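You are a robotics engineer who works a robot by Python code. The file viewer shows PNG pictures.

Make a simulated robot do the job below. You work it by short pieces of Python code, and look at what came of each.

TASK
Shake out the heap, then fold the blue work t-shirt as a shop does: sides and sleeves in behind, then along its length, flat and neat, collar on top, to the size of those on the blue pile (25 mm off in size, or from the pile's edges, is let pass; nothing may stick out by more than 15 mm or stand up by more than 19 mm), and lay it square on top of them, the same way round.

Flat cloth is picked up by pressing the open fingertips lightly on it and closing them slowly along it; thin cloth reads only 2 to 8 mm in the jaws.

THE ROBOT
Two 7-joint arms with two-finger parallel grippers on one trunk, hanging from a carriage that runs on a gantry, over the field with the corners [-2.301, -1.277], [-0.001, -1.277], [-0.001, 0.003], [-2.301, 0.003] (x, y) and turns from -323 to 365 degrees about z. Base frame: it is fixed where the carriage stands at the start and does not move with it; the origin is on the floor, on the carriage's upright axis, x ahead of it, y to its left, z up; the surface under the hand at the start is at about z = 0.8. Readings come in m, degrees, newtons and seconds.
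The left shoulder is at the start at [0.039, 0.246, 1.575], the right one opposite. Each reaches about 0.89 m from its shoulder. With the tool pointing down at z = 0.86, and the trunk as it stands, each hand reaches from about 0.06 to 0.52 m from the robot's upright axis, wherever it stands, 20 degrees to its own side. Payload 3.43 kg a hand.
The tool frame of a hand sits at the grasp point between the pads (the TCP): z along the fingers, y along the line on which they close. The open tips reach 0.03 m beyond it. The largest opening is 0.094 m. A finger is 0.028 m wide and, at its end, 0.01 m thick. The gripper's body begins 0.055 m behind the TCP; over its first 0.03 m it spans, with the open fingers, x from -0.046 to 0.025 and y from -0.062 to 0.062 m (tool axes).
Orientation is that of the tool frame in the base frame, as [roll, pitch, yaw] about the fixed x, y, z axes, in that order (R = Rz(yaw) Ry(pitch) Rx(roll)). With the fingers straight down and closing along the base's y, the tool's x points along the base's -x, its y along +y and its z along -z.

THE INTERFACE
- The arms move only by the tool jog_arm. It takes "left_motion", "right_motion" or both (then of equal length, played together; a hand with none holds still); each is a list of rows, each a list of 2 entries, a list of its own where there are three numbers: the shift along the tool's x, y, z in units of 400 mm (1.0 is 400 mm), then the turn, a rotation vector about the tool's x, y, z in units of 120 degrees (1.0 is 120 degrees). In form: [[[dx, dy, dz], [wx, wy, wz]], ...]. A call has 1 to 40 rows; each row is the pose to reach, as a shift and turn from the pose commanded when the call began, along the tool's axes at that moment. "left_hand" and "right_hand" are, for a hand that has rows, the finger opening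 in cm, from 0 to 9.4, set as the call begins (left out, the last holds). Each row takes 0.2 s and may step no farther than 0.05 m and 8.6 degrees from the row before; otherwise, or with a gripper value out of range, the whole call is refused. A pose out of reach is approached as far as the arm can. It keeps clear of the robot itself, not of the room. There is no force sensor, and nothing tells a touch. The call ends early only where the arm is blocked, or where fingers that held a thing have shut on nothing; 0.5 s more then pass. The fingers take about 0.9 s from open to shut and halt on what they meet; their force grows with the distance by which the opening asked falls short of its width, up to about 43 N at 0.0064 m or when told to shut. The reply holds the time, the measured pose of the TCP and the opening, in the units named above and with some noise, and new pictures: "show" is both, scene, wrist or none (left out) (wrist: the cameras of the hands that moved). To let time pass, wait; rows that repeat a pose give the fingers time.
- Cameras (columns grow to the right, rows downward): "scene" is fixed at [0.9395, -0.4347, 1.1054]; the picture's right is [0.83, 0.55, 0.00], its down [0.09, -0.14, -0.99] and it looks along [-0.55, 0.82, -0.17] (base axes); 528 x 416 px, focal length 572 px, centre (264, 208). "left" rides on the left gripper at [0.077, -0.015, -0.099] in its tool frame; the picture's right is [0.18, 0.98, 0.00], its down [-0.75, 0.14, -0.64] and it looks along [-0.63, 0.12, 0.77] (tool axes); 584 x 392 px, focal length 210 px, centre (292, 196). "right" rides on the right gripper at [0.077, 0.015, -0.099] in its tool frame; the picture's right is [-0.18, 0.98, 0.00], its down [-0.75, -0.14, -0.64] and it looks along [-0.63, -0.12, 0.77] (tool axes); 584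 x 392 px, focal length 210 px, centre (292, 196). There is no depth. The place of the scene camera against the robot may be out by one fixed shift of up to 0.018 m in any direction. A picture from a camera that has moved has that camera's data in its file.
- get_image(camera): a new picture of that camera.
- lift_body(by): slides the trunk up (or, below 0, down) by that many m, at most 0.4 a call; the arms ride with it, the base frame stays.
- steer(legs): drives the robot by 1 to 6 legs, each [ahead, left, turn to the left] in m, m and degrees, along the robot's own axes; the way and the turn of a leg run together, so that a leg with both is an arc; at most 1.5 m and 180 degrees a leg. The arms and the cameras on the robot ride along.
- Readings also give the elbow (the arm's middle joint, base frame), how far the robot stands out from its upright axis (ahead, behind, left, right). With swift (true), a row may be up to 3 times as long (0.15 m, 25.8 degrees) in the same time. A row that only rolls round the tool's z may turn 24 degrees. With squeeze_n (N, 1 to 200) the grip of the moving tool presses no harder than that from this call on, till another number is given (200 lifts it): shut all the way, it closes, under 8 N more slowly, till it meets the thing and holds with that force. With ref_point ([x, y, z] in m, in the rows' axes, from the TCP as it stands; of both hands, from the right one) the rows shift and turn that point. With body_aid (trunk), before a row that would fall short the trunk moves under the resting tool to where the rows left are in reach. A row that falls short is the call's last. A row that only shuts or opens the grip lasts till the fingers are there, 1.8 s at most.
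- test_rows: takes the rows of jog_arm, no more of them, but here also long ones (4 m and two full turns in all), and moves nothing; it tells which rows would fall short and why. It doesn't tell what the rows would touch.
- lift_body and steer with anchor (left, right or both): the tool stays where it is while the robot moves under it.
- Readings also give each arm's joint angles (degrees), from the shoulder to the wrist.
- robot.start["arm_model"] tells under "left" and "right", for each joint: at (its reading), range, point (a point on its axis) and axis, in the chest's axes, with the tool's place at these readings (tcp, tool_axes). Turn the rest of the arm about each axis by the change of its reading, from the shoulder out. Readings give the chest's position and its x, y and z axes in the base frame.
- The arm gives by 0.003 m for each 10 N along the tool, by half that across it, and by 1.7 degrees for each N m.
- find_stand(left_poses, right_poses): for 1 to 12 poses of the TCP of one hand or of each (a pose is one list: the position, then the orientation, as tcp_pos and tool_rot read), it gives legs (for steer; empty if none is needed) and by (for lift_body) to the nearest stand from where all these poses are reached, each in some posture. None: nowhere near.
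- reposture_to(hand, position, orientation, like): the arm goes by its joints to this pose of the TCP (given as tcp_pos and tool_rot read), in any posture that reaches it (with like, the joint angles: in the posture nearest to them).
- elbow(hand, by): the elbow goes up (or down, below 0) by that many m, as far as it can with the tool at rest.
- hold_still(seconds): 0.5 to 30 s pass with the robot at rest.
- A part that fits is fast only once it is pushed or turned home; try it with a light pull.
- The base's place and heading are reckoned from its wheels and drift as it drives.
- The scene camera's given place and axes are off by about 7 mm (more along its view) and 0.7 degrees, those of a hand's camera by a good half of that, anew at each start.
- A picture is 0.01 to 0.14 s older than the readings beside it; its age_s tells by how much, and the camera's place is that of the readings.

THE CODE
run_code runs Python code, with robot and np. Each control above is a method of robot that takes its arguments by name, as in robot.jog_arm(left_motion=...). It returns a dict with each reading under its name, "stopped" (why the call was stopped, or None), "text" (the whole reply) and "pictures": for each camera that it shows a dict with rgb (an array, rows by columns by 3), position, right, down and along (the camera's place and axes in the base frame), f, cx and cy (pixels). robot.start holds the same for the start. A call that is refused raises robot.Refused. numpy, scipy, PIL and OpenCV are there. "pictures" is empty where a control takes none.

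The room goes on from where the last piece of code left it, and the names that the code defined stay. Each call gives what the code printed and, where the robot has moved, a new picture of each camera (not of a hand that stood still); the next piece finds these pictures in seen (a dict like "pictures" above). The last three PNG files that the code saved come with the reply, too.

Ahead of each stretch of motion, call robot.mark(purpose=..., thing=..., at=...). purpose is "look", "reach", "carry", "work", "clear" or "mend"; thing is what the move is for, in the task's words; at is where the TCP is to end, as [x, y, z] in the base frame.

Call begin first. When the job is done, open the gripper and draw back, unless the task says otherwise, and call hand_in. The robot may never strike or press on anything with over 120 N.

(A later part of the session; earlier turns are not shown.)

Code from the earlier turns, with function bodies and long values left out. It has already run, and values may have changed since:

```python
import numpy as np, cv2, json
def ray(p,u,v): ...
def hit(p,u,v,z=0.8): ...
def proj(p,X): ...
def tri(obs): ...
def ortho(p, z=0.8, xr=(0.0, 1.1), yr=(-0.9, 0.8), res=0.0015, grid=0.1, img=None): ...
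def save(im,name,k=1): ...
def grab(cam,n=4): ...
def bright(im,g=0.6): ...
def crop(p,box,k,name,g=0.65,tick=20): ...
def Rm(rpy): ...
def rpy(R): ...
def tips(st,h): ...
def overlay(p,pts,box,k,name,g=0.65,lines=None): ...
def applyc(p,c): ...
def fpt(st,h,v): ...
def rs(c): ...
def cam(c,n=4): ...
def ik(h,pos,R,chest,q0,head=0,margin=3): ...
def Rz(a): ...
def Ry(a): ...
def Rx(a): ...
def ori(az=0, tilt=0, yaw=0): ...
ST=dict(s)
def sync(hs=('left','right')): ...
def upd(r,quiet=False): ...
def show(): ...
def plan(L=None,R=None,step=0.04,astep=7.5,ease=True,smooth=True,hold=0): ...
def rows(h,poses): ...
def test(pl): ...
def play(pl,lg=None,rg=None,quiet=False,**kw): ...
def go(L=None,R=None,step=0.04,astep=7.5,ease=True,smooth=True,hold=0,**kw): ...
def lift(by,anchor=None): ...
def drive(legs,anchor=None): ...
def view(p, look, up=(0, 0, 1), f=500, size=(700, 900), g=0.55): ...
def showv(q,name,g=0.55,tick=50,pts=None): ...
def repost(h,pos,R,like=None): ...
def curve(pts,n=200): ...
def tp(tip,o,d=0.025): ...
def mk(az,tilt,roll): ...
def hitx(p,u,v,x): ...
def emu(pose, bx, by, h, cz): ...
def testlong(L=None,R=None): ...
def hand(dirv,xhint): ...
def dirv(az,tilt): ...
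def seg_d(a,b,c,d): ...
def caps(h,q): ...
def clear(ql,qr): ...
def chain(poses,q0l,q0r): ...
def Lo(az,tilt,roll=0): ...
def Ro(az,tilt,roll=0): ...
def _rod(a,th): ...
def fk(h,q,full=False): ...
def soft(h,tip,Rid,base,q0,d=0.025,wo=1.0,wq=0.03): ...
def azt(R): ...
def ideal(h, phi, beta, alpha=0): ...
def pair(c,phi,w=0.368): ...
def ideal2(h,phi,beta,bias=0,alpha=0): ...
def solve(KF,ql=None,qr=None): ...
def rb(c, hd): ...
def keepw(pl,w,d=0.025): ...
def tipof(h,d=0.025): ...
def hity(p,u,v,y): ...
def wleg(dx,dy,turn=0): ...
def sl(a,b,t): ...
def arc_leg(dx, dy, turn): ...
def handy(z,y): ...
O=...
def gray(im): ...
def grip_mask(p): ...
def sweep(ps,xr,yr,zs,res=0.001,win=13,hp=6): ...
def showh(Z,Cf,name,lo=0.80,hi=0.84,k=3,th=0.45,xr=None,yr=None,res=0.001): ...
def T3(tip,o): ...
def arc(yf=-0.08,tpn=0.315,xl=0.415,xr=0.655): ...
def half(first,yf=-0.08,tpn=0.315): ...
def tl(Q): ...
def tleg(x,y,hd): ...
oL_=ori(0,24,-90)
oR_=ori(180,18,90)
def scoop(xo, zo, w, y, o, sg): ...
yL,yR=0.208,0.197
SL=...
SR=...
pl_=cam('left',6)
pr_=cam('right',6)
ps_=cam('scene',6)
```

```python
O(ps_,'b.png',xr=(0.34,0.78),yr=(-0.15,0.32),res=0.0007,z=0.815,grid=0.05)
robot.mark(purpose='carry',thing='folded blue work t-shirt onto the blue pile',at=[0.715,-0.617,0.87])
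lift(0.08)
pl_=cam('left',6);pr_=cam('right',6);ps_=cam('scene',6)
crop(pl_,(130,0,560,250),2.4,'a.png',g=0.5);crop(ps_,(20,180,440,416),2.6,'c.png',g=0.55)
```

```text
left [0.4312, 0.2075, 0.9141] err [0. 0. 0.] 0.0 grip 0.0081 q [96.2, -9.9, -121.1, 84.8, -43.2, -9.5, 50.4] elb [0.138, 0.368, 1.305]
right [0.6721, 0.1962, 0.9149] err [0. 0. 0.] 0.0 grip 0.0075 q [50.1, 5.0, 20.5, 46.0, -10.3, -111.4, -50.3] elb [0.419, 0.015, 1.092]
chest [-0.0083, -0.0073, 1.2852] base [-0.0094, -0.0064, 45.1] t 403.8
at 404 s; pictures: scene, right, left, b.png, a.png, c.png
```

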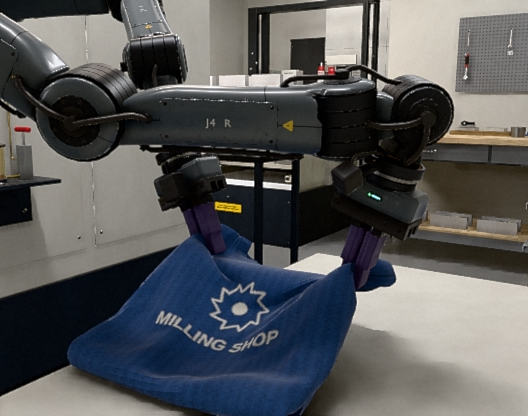

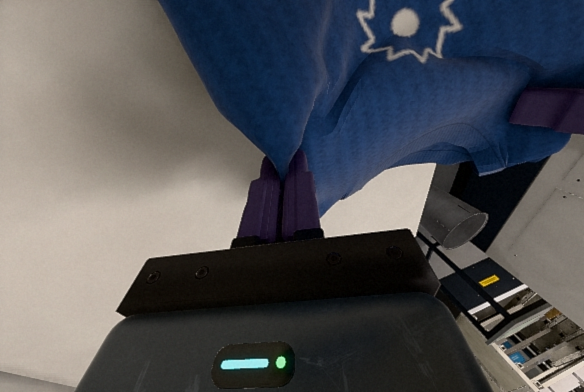

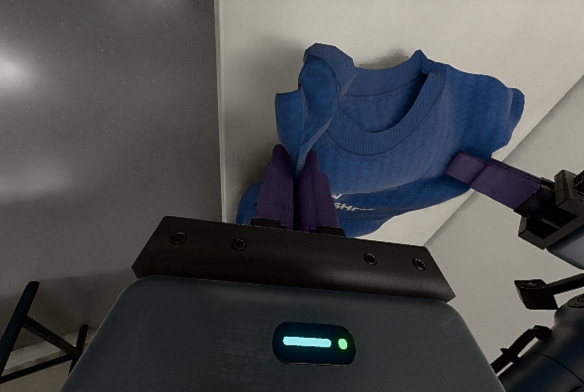

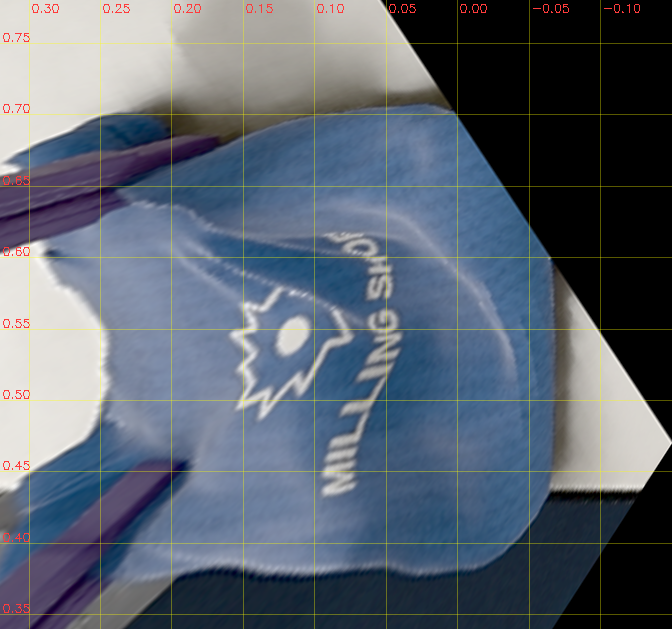

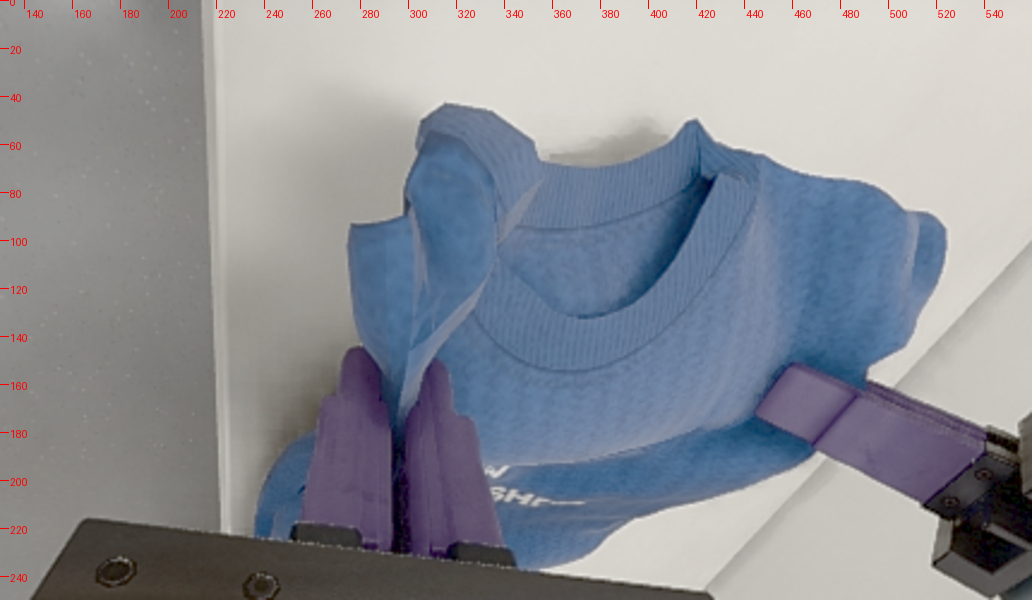

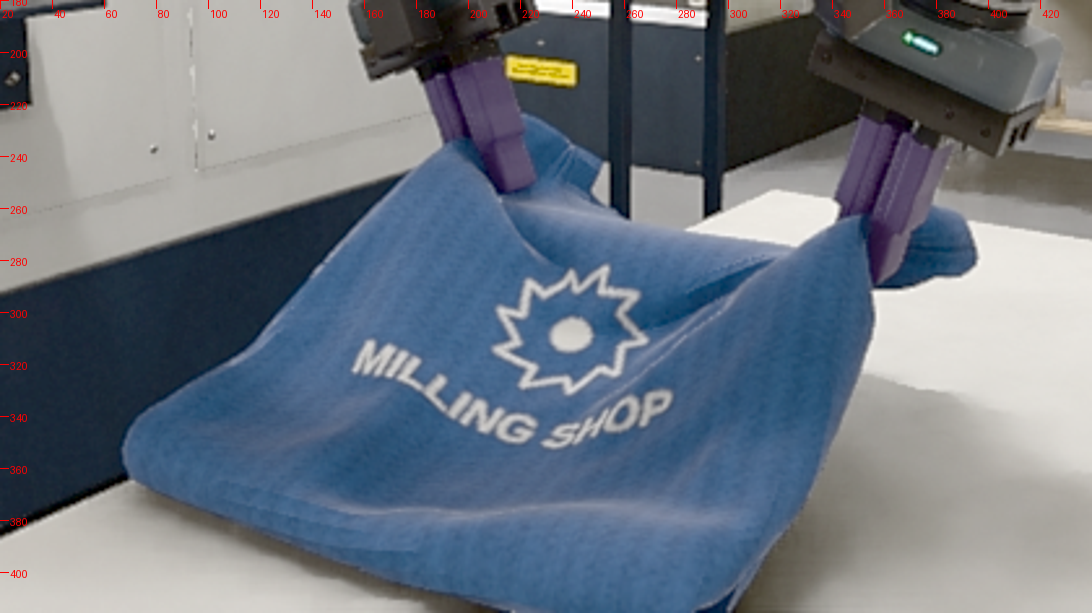

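```python
b=ST['robot x, y, heading'];cz=ST['chest position'][2]
R0L=ori(0,24,-90);R0R=ori(180,20,90)
def hold(mid,psi,beta,sep=0.226,ang=90,d=0.022):
    # mid: middle of the pinch line; psi: yaw from the pick-up; ang: slope of the cloth below the hands (90 = hanging)
    M=Rz(psi);wdir=M@np.array([1,0,0.]);ld=M@np.array([0,np.cos(np.radians(ang)),np.sin(np.radians(ang))])
    mid=np.array(mid,float)
    return T3(mid-wdir*sep/2+ld*d/2,M@Rx(beta)@R0L),T3(mid+wdir*sep/2-ld*d/2,M@Rx(beta)@R0R)
LIFT=0.17
car=Rz(45.1)@np.array([0.49,0,0])+[b[0],b[1],1.145]
K1=[hold((0.54,0.2,1.11),-3,12),hold((0.46,0.265,1.145),-22,30),hold(car,-44.9,40)]
K1e=[(emu(l,b[0],b[1],b[2],cz+LIFT),emu(r_,b[0],b[1],b[2],cz+LIFT)) for l,r_ in K1]
K2=[hold((0.48,-0.617,1.11),-90,42),hold((0.57,-0.617,1.02),-90,45,ang=70),hold((0.65,-0.617,0.93),-90,45,ang=45),hold((0.71,-0.617,0.865),-90,42,ang=10),hold((0.714,-0.617,0.845),-90,15,ang=0)]
for c2 in (cz+LIFT,cz+LIFT-0.1):
    K2e=[(emu(l,-0.005,-0.617,0,c2),emu(r_,-0.005,-0.617,0,c2)) for l,r_ in K2]
    print(c2,testlong([k[0] for k in K1e+K2e],[k[1] for k in K1e+K2e])[:800])
chain([(l,r_,(b[0],b[1],b[2],cz+LIFT)) for l,r_ in K1]+[(l,r_,(-0.005,-0.617,0,cz+LIFT-0.1)) for l,r_ in K2],ST['left_joint angles'],ST['right_joint angles'])
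```

```text
1.4551999999999998 left hand would fall short: row 7, 8 (row 7: the arm is stretched; short by 0.004 m and 0.0 degrees; the last pose is in reach with the trunk moved by -0.15 m; with body_aid the robot looks for a place from which the rows are in reach)
right hand would fall short: row 1, 2, 3, 4, 5, 6, 7, 8 (row 1: joint 6 at its end (1 is at the shoulder); short by 0.019 m and 5.0 degrees; the last pose is in reach with the trunk moved by -0.2 m; with body_aid the robot looks for a place from which the rows are in reach)
1.3551999999999997 left hand would fall short: row 8 (row 8: joint 3 at its end (1 is at the shoulder); short by 0.003 m and 3.0 degrees; the last pose is in reach with the trunk moved by -0.05 m; with body_aid the robot looks for a place from which the rows are in reach)
right hand would fall short: row 1, 2, 3, 5, 6, 7, 8 (row 1: joint 6 at its end (1 is at the shoulder); short by 0.019 m and 5.0 degrees; another posture of the arm reaches the last pose; with body_aid the robot looks for a place from which the rows are in reach)
L [ 106.  -14. -118.   92.  -55.  -12.   56.] 0 0 [0.14 0.34 1.53] | R [  46.    1.   28.   60.    0. -112.  -63.] 21 4 [0.39 0.02 1.24] | clr 0.057
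L [ 117.    1. -127.  116.  -48.  -28.   37.] 0 0 [0.08 0.4  1.59] | R [  30.  -20.   32.  101.   10. -112.  -60.] 5 2 [0.25 0.05 1.19] | clr 0.116
L [ 117.   42. -144.  130.  -11.  -32.  -36.] 0 0 [-0.13  0.52  1.55] | R [ -1. -20. -11. 127.  52. -87. -56.] 0 0 [ 0.12 -0.05  1.14] | clr 0.187
L [ 128.   44. -142.  135.  -20.  -29.  -29.] 0 0 [ 0.25 -0.15  1.49] | R [  5.  -4. -20. 134.  48. -96. -34.] 0 0 [ 0.09 -0.83  1.02] | clr 0.187
L [ 110.   36. -144.  113.   -2.  -27.  -42.] 0 0 [ 0.31 -0.19  1.43] | R [  6. -20.  12. 112. -40. -72.  16.] 0 0 [ 0.1  -0.75  1.04] | clr 0.187
L [  94.   26. -143.   86.    5.  -17.  -43.] 0 0 [ 0.35 -0.24  1.35] | R [ 13. -11.   8.  87. -26. -56.   9.] 0 0 [ 0.14 -0.8   1.04] | clr 0.187
L [  80.   16. -140.   55.    6.   -2.  -39.] 0 0 [ 0.36 -0.3   1.27] | R [ 25.  -8.   8.  62. -21. -46.   5.] 0 0 [ 0.21 -0.82  1.06] | clr 0.187
L [  68.   -1. -144.   11.   -8.   44.  -26.] 7 2 [ 0.34 -0.4   1.21] | R [ 48.  -7.  13.  29. -15. -62.   6.] 0 0 [ 0.31 -0.83  1.15] | clr 0.187
at 404 s; pictures: scene
```

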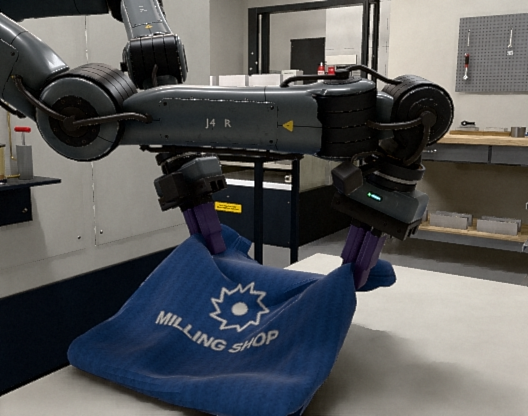

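```python
def hold(mid,psi,beta,lean=22,sep=0.226,ang=90,d=0.022):
    M=Rz(psi);wdir=M@np.array([1,0,0.]);ld=M@np.array([0,np.cos(np.radians(ang)),np.sin(np.radians(ang))])
    mid=np.array(mid,float)
    return T3(mid-wdir*sep/2+ld*d/2,M@Rx(beta)@ori(0,lean+2,-90)),T3(mid+wdir*sep/2-ld*d/2,M@Rx(beta)@ori(180,lean-2,90))
LIFT=0.26
for lean,bc,rad in [(12,25,0.49),(18,35,0.5),(8,35,0.5)]:
    car=Rz(45.1)@np.array([rad,0,0])+[b[0],b[1],1.148]
    K1=[hold((0.525,0.21,1.148),-8,12,lean=(lean+20)/2),hold((0.45,0.275,1.148),-25,(12+bc)/2,lean),hold(car,-44.9,bc,lean)]
    K1e=[(emu(l,b[0],b[1],b[2],cz+LIFT),emu(r_,b[0],b[1],b[2],cz+LIFT)) for l,r_ in K1]
    K2=[hold((0.485,-0.617,1.11),-90,bc,lean),hold((0.57,-0.617,1.02),-90,42,lean,ang=70),hold((0.65,-0.617,0.93),-90,45,lean,ang=45),hold((0.71,-0.617,0.865),-90,42,lean,ang=10),hold((0.714,-0.617,0.845),-90,15,lean,ang=0)]
    cs=[cz+LIFT-0.04,cz+LIFT-0.04,1.3,1.3,1.3]
    K2e=[(emu(l,-0.005,-0.617,0,c2),emu(r_,-0.005,-0.617,0,c2)) for (l,r_),c2 in zip(K2,cs)]
    print(lean,bc,testlong([k[0] for k in K1e+K2e],[k[1] for k in K1e+K2e])[:800])
```

```text
12 25 right hand would fall short: row 5 (row 5: the arm would meet the robot's body; short by 0.084 m and 13.0 degrees; another posture of the arm reaches the last pose; with body_aid the robot looks for a place from which the rows are in reach)
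18 35 right hand would fall short: row 3, 4, 5, 6, 7, 8 (row 3: the arm would meet the robot's body; short by 0.093 m and 15.0 degrees; another posture of the arm reaches the last pose; with body_aid the robot looks for a place from which the rows are in reach)
8 35 right hand would fall short: row 3, 4, 5, 6, 7, 8 (row 3: the arm would meet the robot's body; short by 0.081 m and 14.0 degrees; another posture of the arm reaches the last pose; with body_aid the robot looks for a place from which the rows are in reach)
at 404 s; pictures: scene
```

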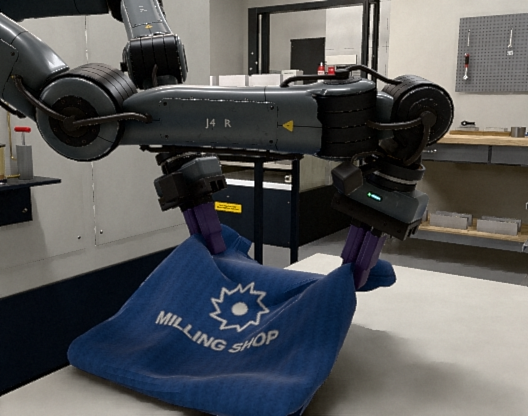

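```python
def hold(mid,psi,beta,ll=20,lr=18,sep=0.226,ang=90,d=0.022,br=None):
    M=Rz(psi);wdir=M@np.array([1,0,0.]);ld=M@np.array([0,np.cos(np.radians(ang)),np.sin(np.radians(ang))])
    mid=np.array(mid,float)
    return T3(mid-wdir*sep/2+ld*d/2,M@Rx(beta)@ori(0,ll,-90)),T3(mid+wdir*sep/2-ld*d/2,M@Rx(beta if br is None else br)@ori(180,lr,90))
def trial(lr1,lr2,b1,b2,bc,rad,LIFT=0.26):
    car=Rz(45.1)@np.array([rad,0,0])+[b[0],b[1],1.148]
    K1=[hold((0.54,0.225,1.148),-8,b1,20,lr1),hold((0.47,0.29,1.148),-25,b2,18,lr2),hold(car,-44.9,bc,16,lr2)]
    K1e=[(emu(l,b[0],b[1],b[2],cz+LIFT),emu(r_,b[0],b[1],b[2],cz+LIFT)) for l,r_ in K1]
    K2=[hold((0.49,-0.617,1.11),-90,bc,16,lr2),hold((0.57,-0.617,1.02),-90,bc,18,lr2+5,ang=70),hold((0.65,-0.617,0.93),-90,45,20,15,ang=45),hold((0.71,-0.617,0.865),-90,42,20,18,ang=10),hold((0.714,-0.617,0.845),-90,15,20,18,ang=0)]
    cs=[cz+LIFT-0.04,cz+LIFT-0.04,1.3,1.3,1.3]
    K2e=[(emu(l,-0.005,-0.617,0,c2),emu(r_,-0.005,-0.617,0,c2)) for (l,r_),c2 in zip(K2,cs)]
    t=testlong([k[0] for k in K1e+K2e],[k[1] for k in K1e+K2e]);print((lr1,lr2,b1,b2,bc,rad),t[:420])
    return K1
for a in [(0,-5,10,35,50,0.5),(-5,-10,5,30,45,0.5),(0,0,0,30,50,0.52),(-10,0,10,40,55,0.5),(5,0,20,45,55,0.5)]:
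    trial(*a)
```

```text
(0, -5, 10, 35, 50, 0.5) every row is in reach
(-5, -10, 5, 30, 45, 0.5) every row is in reach
(0, 0, 0, 30, 50, 0.52) right hand would fall short: row 2, 3, 4, 5, 6, 7, 8 (row 2: the arm would meet the robot's body; short by 0.009 m and 3.0 degrees; another posture of the arm reaches the last pose; with body_aid the robot looks for a place from which the rows are in reach)
(-10, 0, 10, 40, 55, 0.5) right hand would fall short: row 2 (row 2: the arm would meet the robot's body; short by 0.032 m and 13.0 degrees; another posture of the arm reaches the last pose; with body_aid the robot looks for a place from which the rows are in reach)
(5, 0, 20, 45, 55, 0.5) right hand would fall short: row 2, 3, 4, 5, 6, 7, 8 (row 2: the arm would meet the robot's body; short by 0.058 m and 20.0 degrees; another posture of the arm reaches the last pose; with body_aid the robot looks for a place from which the rows are in reach)
at 404 s; pictures: scene
```

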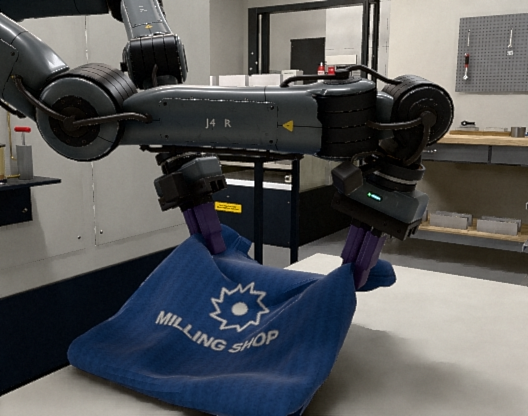

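```python
lift(0.26)
pl_=cam('left',6);ps_=cam('scene',6)
save(cv2.resize(bright(ps_['rgb'],0.6),None,fx=2,fy=2),'c.png');crop(pl_,(130,0,560,250),2.4,'a.png',g=0.5)
b=ST['robot x, y, heading']
car=Rz(b[2])@np.array([0.5,0,0])+[b[0],b[1],1.148]
K1=[hold((0.54,0.225,1.148),-8,7,20,-3),hold((0.47,0.29,1.148),-25,32,18,-7),hold(car,b[2]-90,48,16,-7)]
plc=plan([k[0] for k in K1],[k[1] for k in K1],step=0.025,astep=5)
r=test(plc)
print([round(float(np.linalg.norm((l[0]+l[1][:,2]*0.03)-(r_[0]+r_[1][:,2]*0.03))),3) for l,r_ in zip(plc['left'],plc['right'])])
```

```text
left [0.4312, 0.2082, 1.1738] err [0. 0. 0.] 0.0 grip 0.0081 q [95.9, -9.9, -121.2, 84.6, -43.2, -9.7, 50.1] elb [0.138, 0.3681, 1.564]
right [0.672, 0.1966, 1.1741] err [0. 0. 0.] 0.0 grip 0.0075 q [50.1, 5.0, 20.7, 45.7, -11.0, -111.0, -49.7] elb [0.419, 0.015, 1.353]
chest [-0.008, -0.0071, 1.5468] base [-0.0094, -0.0064, 45.1] t 407.8
19 rows: every row is in reach
[0.221, 0.222, 0.224, 0.225, 0.227, 0.227, 0.226, 0.226, 0.226, 0.226, 0.227, 0.227, 0.227, 0.227, 0.227, 0.226, 0.227, 0.227, 0.227]
at 409 s; pictures: scene, right, left, c.png, a.png
```

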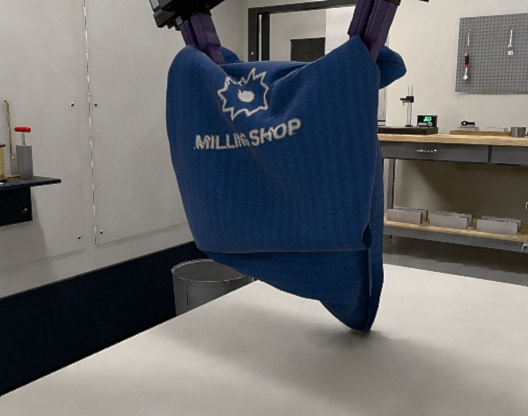

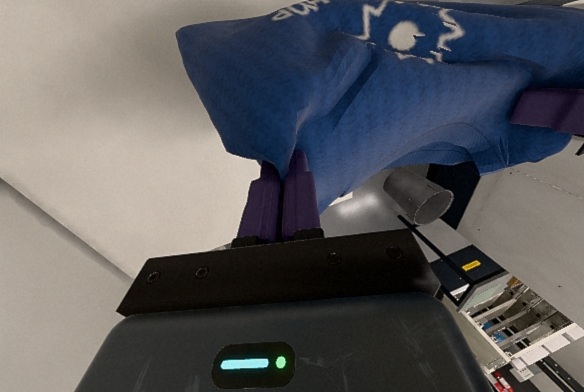

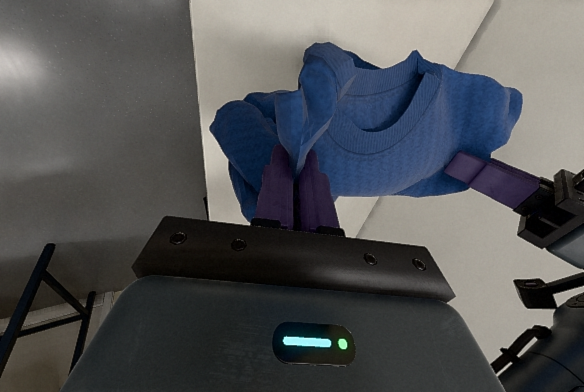

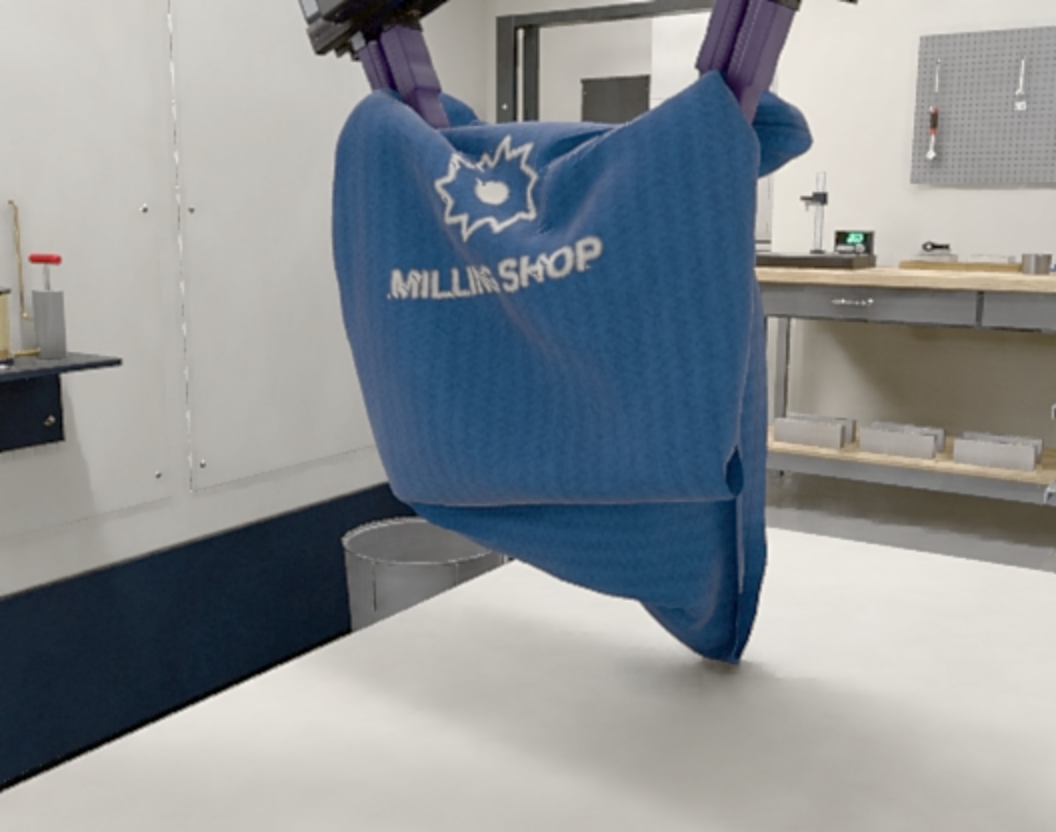

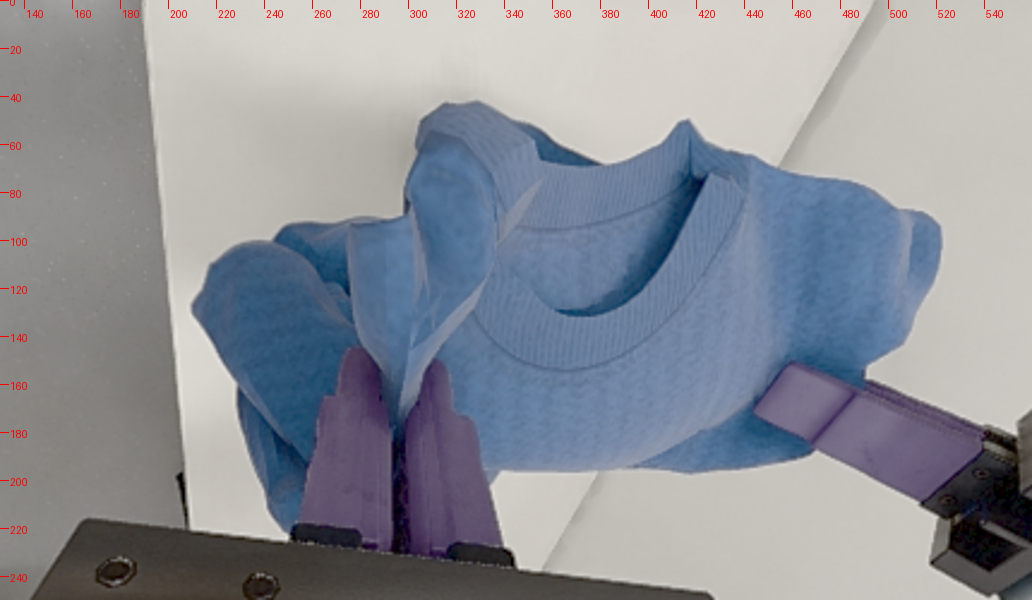

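```python
ps_=cam('scene',10);pl_=cam('left',10);pr_=cam('right',10)
crop(ps_,(150,20,430,350),3.6,'a.png',g=0.42)
crop(pl_,(190,20,400,240),5,'b.png',g=0.45)
crop(pr_,(150,0,584,240),2.6,'c.png',g=0.45)
print(pl_['position'],pr_['position'])
print(hit(ps_,368,331,0.801),hity(ps_,368,250,0.19),hity(ps_,200,248,0.19))
```

```text
[0.37755908 0.28696754 1.25995511] [0.68635748 0.11766582 1.27383649]
[0.66220772 0.26154314 0.801     ] [0.68647279 0.19       0.93190998] [0.43227571 0.19       0.89822922]
at 409 s; pictures: a.png, b.png, c.png
```

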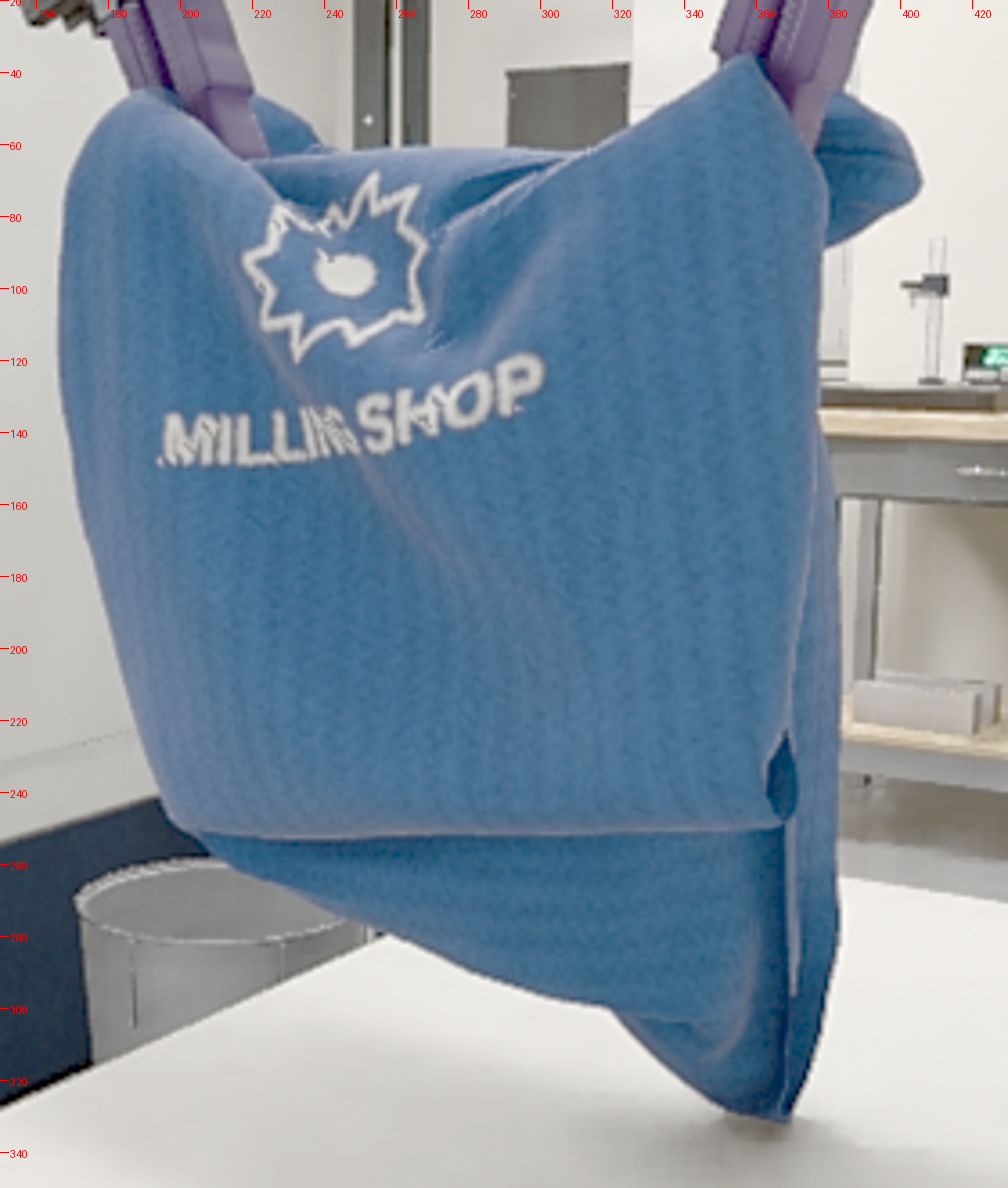

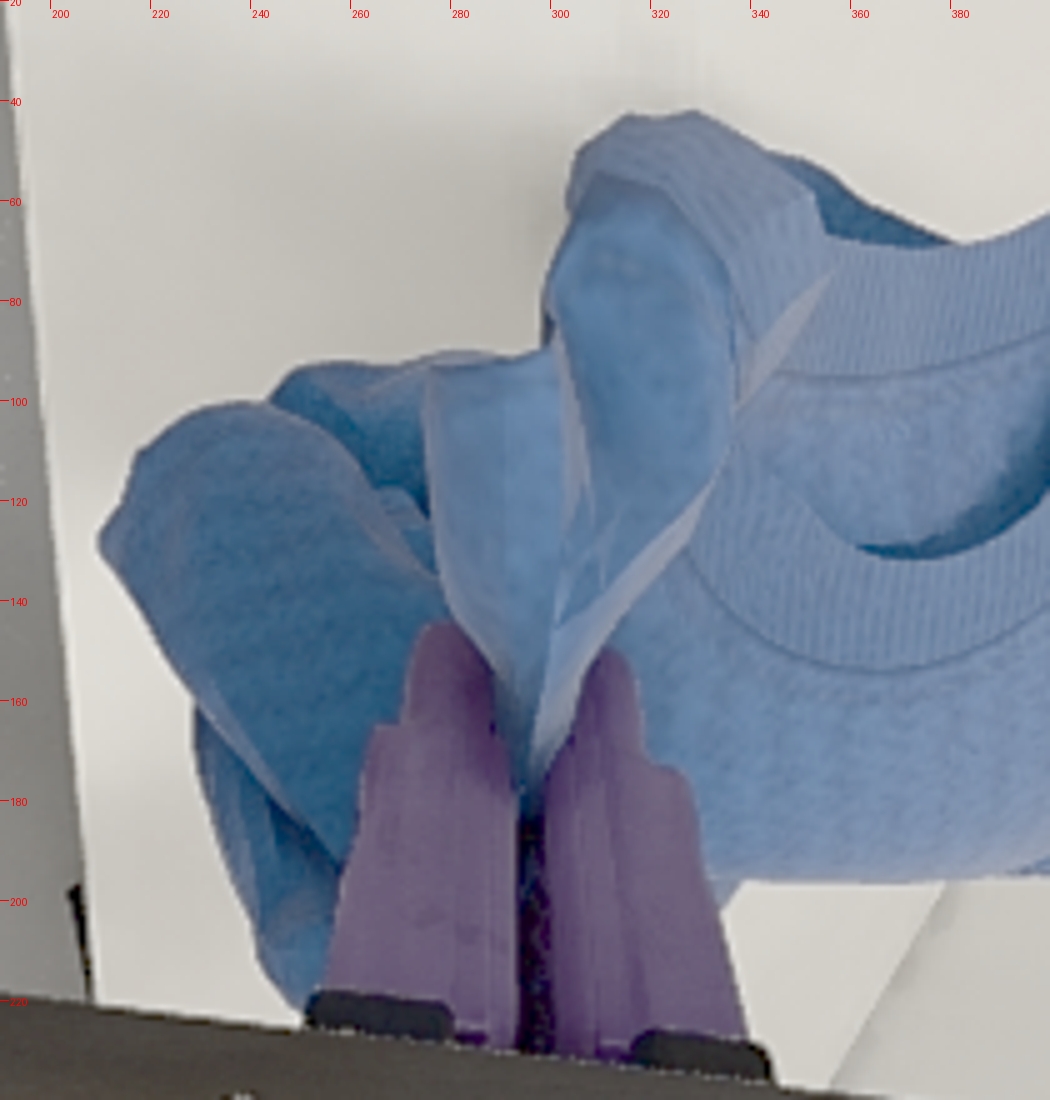

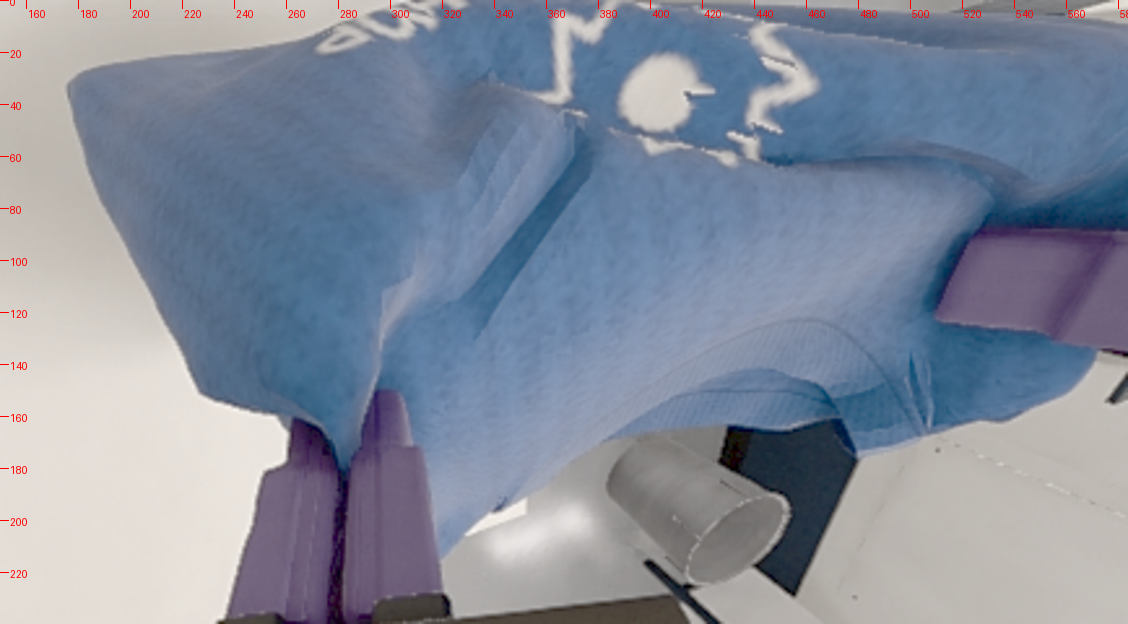

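```python
b=ST['robot x, y, heading'];cz=ST['chest position'][2]
print(tipof('left',0.03),tipof('right',0.03))
# in the present frame: arms go 0.085 down and 0.13 on, tipping forward
def hold2(mid,beta,ll,lr,sep=0.226,d=0.011):
    mid=np.array(mid,float)
    return T3(mid+[-sep/2,d/2,0],Rx(beta)@ori(0,ll,-90)),T3(mid+[sep/2,-d/2,0],Rx(beta)@ori(180,lr,90))
for lr in (10,0,-8):
    K=[hold2((0.555,0.265,1.11),17,22,(18+lr)/2),hold2((0.557,0.33,1.06),35,20,lr)]
    print(lr,end=' ');r=test(plan([k[0] for k in K],[k[1] for k in K],step=0.025,astep=5))
```

```text
[0.44325843 0.20815206 1.14633016] [0.66267976 0.19656747 1.14558453]
10 9 rows: every row is in reach
0 9 rows: every row is in reach
-8 10 rows: every row is in reach
at 409 s; pictures: scene
```

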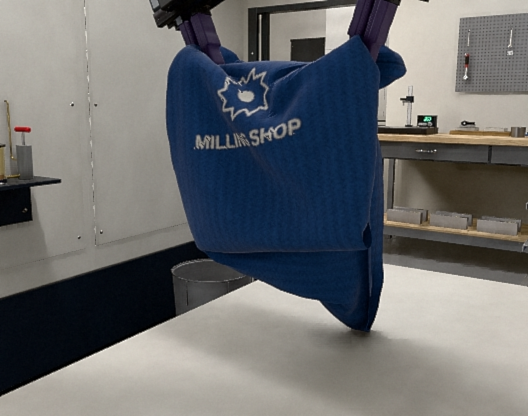

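```python
robot.mark(purpose='mend',thing='folded blue work t-shirt: near hem corner dropped, set it down to take it anew',at=[0.557,0.06,0.86])
drive([tleg(-0.008,-0.40,45)])
lift(-0.085)
tl_,tr_=tipof('left',0.03),tipof('right',0.03);m=(tl_+tr_)/2;print(tl_,tr_)
K=[hold2(m+[0.003,0.06,-0.04],17,22,14),hold2(m+[0.005,0.13,-0.10],35,20,10)]
pl=plan([k[0] for k in K],[k[1] for k in K],step=0.025,astep=5);r=test(pl)
if 'every row' in r['text']:
    play(pl)
    pl_=cam('left',6);pr_=cam('right',6)
    save(bright(pl_['rgb'],0.55),'a.png');save(bright(pr_['rgb'],0.55),'b.png')
```

```text
left [0.4321, -0.1792, 1.1743] err [0. 0. 0.] 0.0 grip 0.0081 q [95.9, -10.0, -121.1, 84.5, -43.2, -9.6, 50.1] elb [0.138, -0.02, 1.564]
right [0.6724, -0.1903, 1.1756] err [0. 0. 0.] 0.0 grip 0.0075 q [50.2, 5.0, 20.7, 45.7, -10.9, -111.2, -49.8] elb [0.419, -0.372, 1.354]
chest [-0.0076, -0.3952, 1.5468] base [-0.0084, -0.3943, 45.5] t 411.6
left [0.433, -0.1796, 1.0903] err [0. 0. 0.] 0.0 grip 0.0081 q [96.0, -10.0, -121.0, 84.5, -43.3, -9.4, 50.1] elb [0.138, -0.02, 1.48]
right [0.673, -0.1904, 1.0913] err [0. 0. 0.] 0.0 grip 0.0075 q [50.5, 5.0, 21.5, 45.4, -13.1, -111.3, -47.9] elb [0.42, -0.372, 1.269]
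chest [-0.0075, -0.3957, 1.4611] base [-0.0084, -0.3947, 45.5] t 413.5
[ 0.44510642 -0.17962678  1.06285125] [ 0.66367976 -0.19043253  1.06278453]
9 rows: every row is in reach
left [0.4355, -0.066, 0.9853] err [-0.6 -0.3 -0.6] 0.1 grip 0.0081 q [72.0, -16.0, -118.9, 55.0, -58.9, -40.9, 22.9] elb [0.141, -0.067, 1.348]
right [0.6761, -0.0787, 0.9865] err [-1.5 -1.2 -0.5] 0.3 grip 0.0073 q [59.2, 5.9, 46.7, 9.1, 0.2, -62.8, -79.7] elb [0.446, -0.37, 1.308]
chest [-0.0076, -0.3958, 1.4607] base [-0.0085, -0.3947, 45.5] t 416.1
at 416 s; pictures: scene, right, left, a.png, b.png
```

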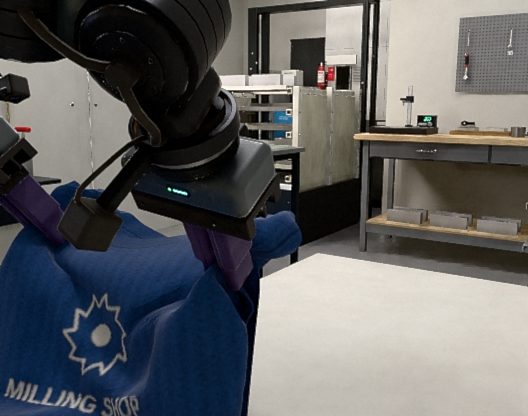

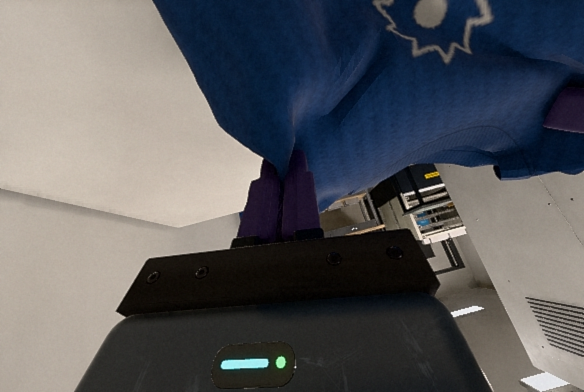

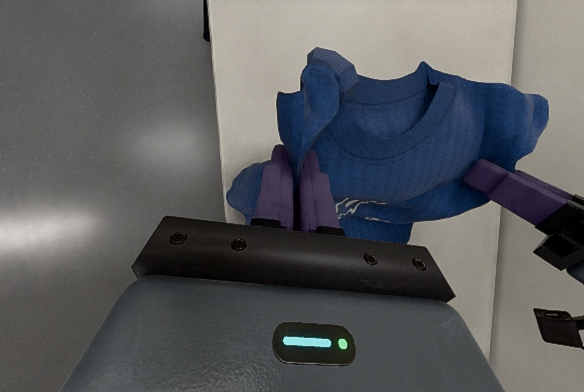

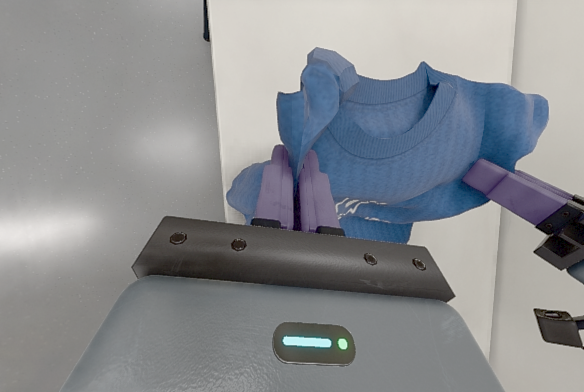

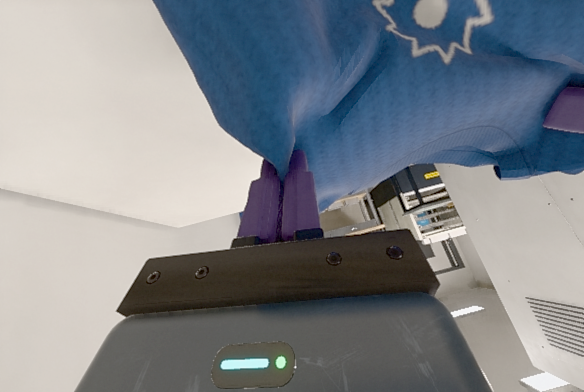

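```python
drive([wleg(0,0.12)])
lift(-0.13)
pl_=cam('left',6);pr_=cam('right',6);ps_=cam('scene',6)
save(bright(pl_['rgb'],0.55),'a.png');crop(ps_,(0,180,420,416),2.6,'c.png',g=0.55)
print(tipof('left',0.03),tipof('right',0.03))
```

```text
left [0.4366, 0.0557, 0.9848] err [0. 0. 0.] 0.0 grip 0.0081 q [72.0, -16.0, -119.0, 54.9, -58.8, -40.8, 22.9] elb [0.142, 0.054, 1.348]
right [0.6771, 0.0428, 0.9865] err [0. 0. 0.] 0.0 grip 0.0073 q [59.2, 5.9, 46.7, 9.2, 0.1, -62.9, -79.6] elb [0.448, -0.248, 1.308]
chest [-0.0064, -0.2744, 1.4606] base [-0.0029, -0.2759, 45.3] t 418.0
left [0.4369, 0.0568, 0.8555] err [0. 0. 0.] 0.0 grip 0.0081 q [72.0, -15.9, -119.0, 55.1, -58.7, -40.8, 22.9] elb [0.142, 0.055, 1.218]
right [0.6774, 0.0445, 0.8591] err [0. 0. 0.] 0.0 grip 0.0075 q [59.3, 6.0, 46.4, 9.2, -0.5, -63.2, -78.8] elb [0.448, -0.248, 1.179]
chest [-0.0062, -0.2738, 1.331] base [-0.0029, -0.2755, 45.3] t 420.3
[0.44715346 0.07295486 0.832394  ] [0.6720139  0.06139182 0.83489966]
at 420 s; pictures: scene, right, left, a.png, c.png
```

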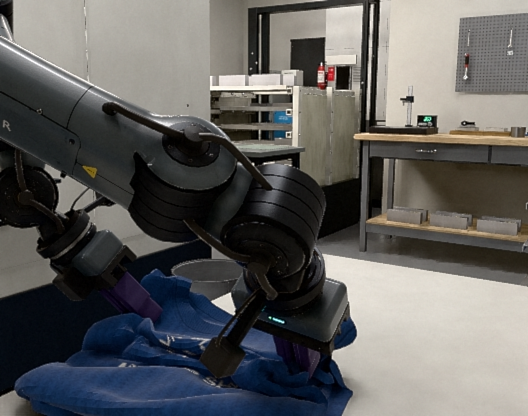

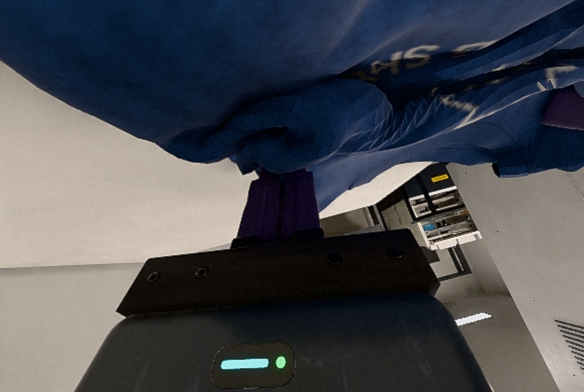

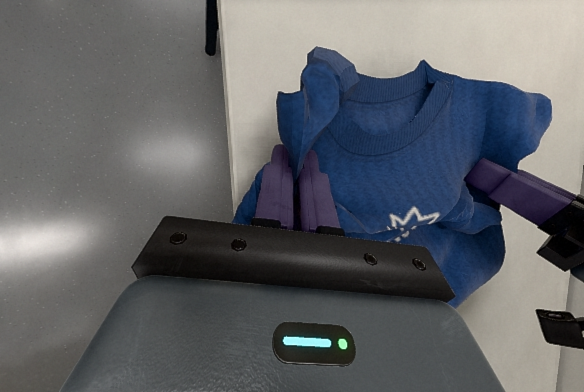

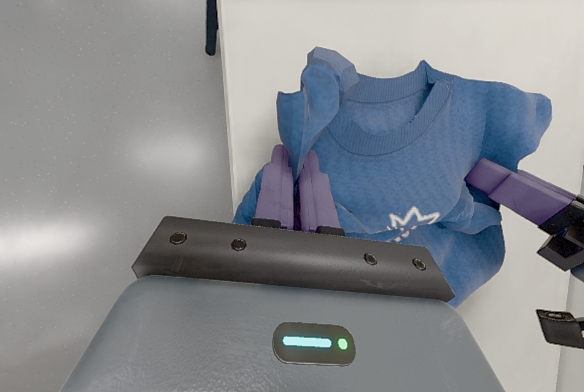

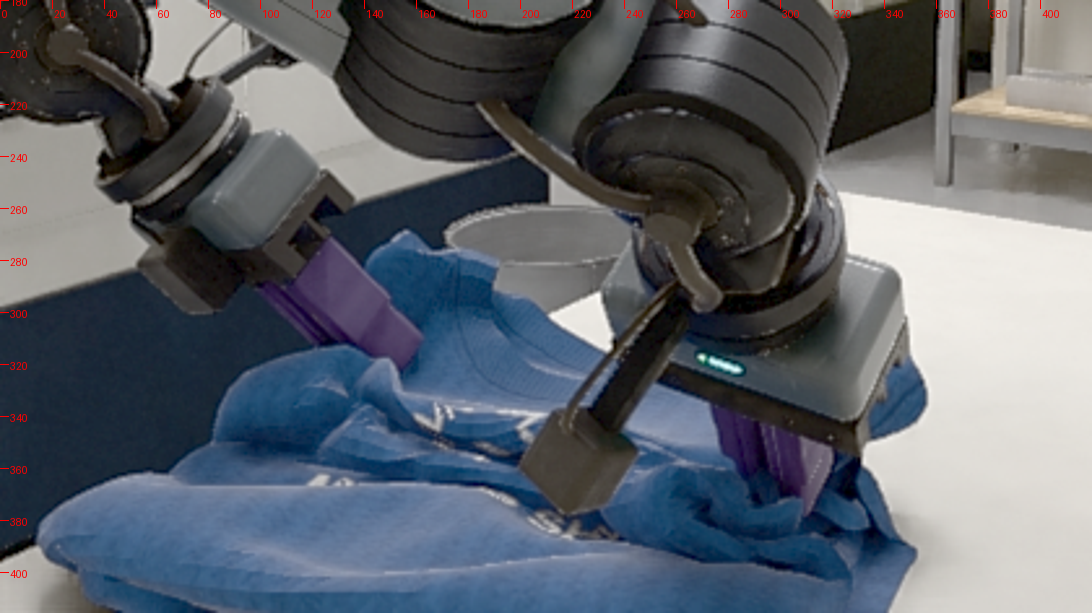

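```python
drive([wleg(-0.002,0.08)])
go(L=[(None,None)],R=[(None,None)],hold=4,lg=3.5,rg=3.5,quiet=True)
tl_,tr_=tipof('left',0.03),tipof('right',0.03)
L=[T3(tl_+[-0.012,-0.02,0.045],Rx(28)@ori(0,18,-90)),T3(tl_+[-0.01,-0.03,0.11],Rx(15)@ori(0,12,-75))]
R=[T3(tr_+[0.008,-0.02,0.045],Rx(30)@ori(180,8,90)),T3(tr_+[0.0,-0.04,0.11],Rx(22)@ori(180,0,110))]
pl=plan(L,R,step=0.025,astep=6);r=test(pl)
if 'every row' in r['text']:
    play(pl)
    pl_=cam('left',6);pr_=cam('right',6);ps_=cam('scene',6)
    O(pl_,'a.png',xr=(0.34,0.78),yr=(-0.15,0.35),res=0.0007,z=0.82,grid=0.05);crop(ps_,(0,200,420,416),2.6,'c.png',g=0.55)
```

```text
left [0.4357, 0.1358, 0.8555] err [0. 0. 0.] 0.0 grip 0.0081 q [72.0, -15.9, -118.9, 55.0, -58.8, -40.8, 22.9] elb [0.141, 0.134, 1.218]
right [0.6762, 0.1233, 0.8571] err [0. 0. 0.] 0.0 grip 0.0073 q [59.1, 6.0, 46.3, 9.2, -0.6, -63.0, -78.9] elb [0.447, -0.169, 1.178]
chest [-0.007, -0.1949, 1.3309] base [-0.0097, -0.1991, 45.2] t 421.8
7 rows: every row is in reach
left [0.43, 0.1139, 0.9706] err [ 0.3 -0.5 -0.1] 0.2 grip 0.0352 q [82.1, -8.0, -98.8, 66.1, -76.2, -22.8, 41.8] elb [0.132, 0.185, 1.28]
right [0.671, 0.0886, 0.971] err [ 0.1 -0.3  0.3] 0.4 grip 0.0352 q [41.3, -5.7, 23.0, 65.9, 0.4, -92.4, -81.6] elb [0.353, -0.151, 1.095]
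chest [-0.0069, -0.1951, 1.3305] base [-0.0097, -0.1988, 45.2] t 429.7
at 430 s; pictures: scene, right, left, a.png, c.png
```

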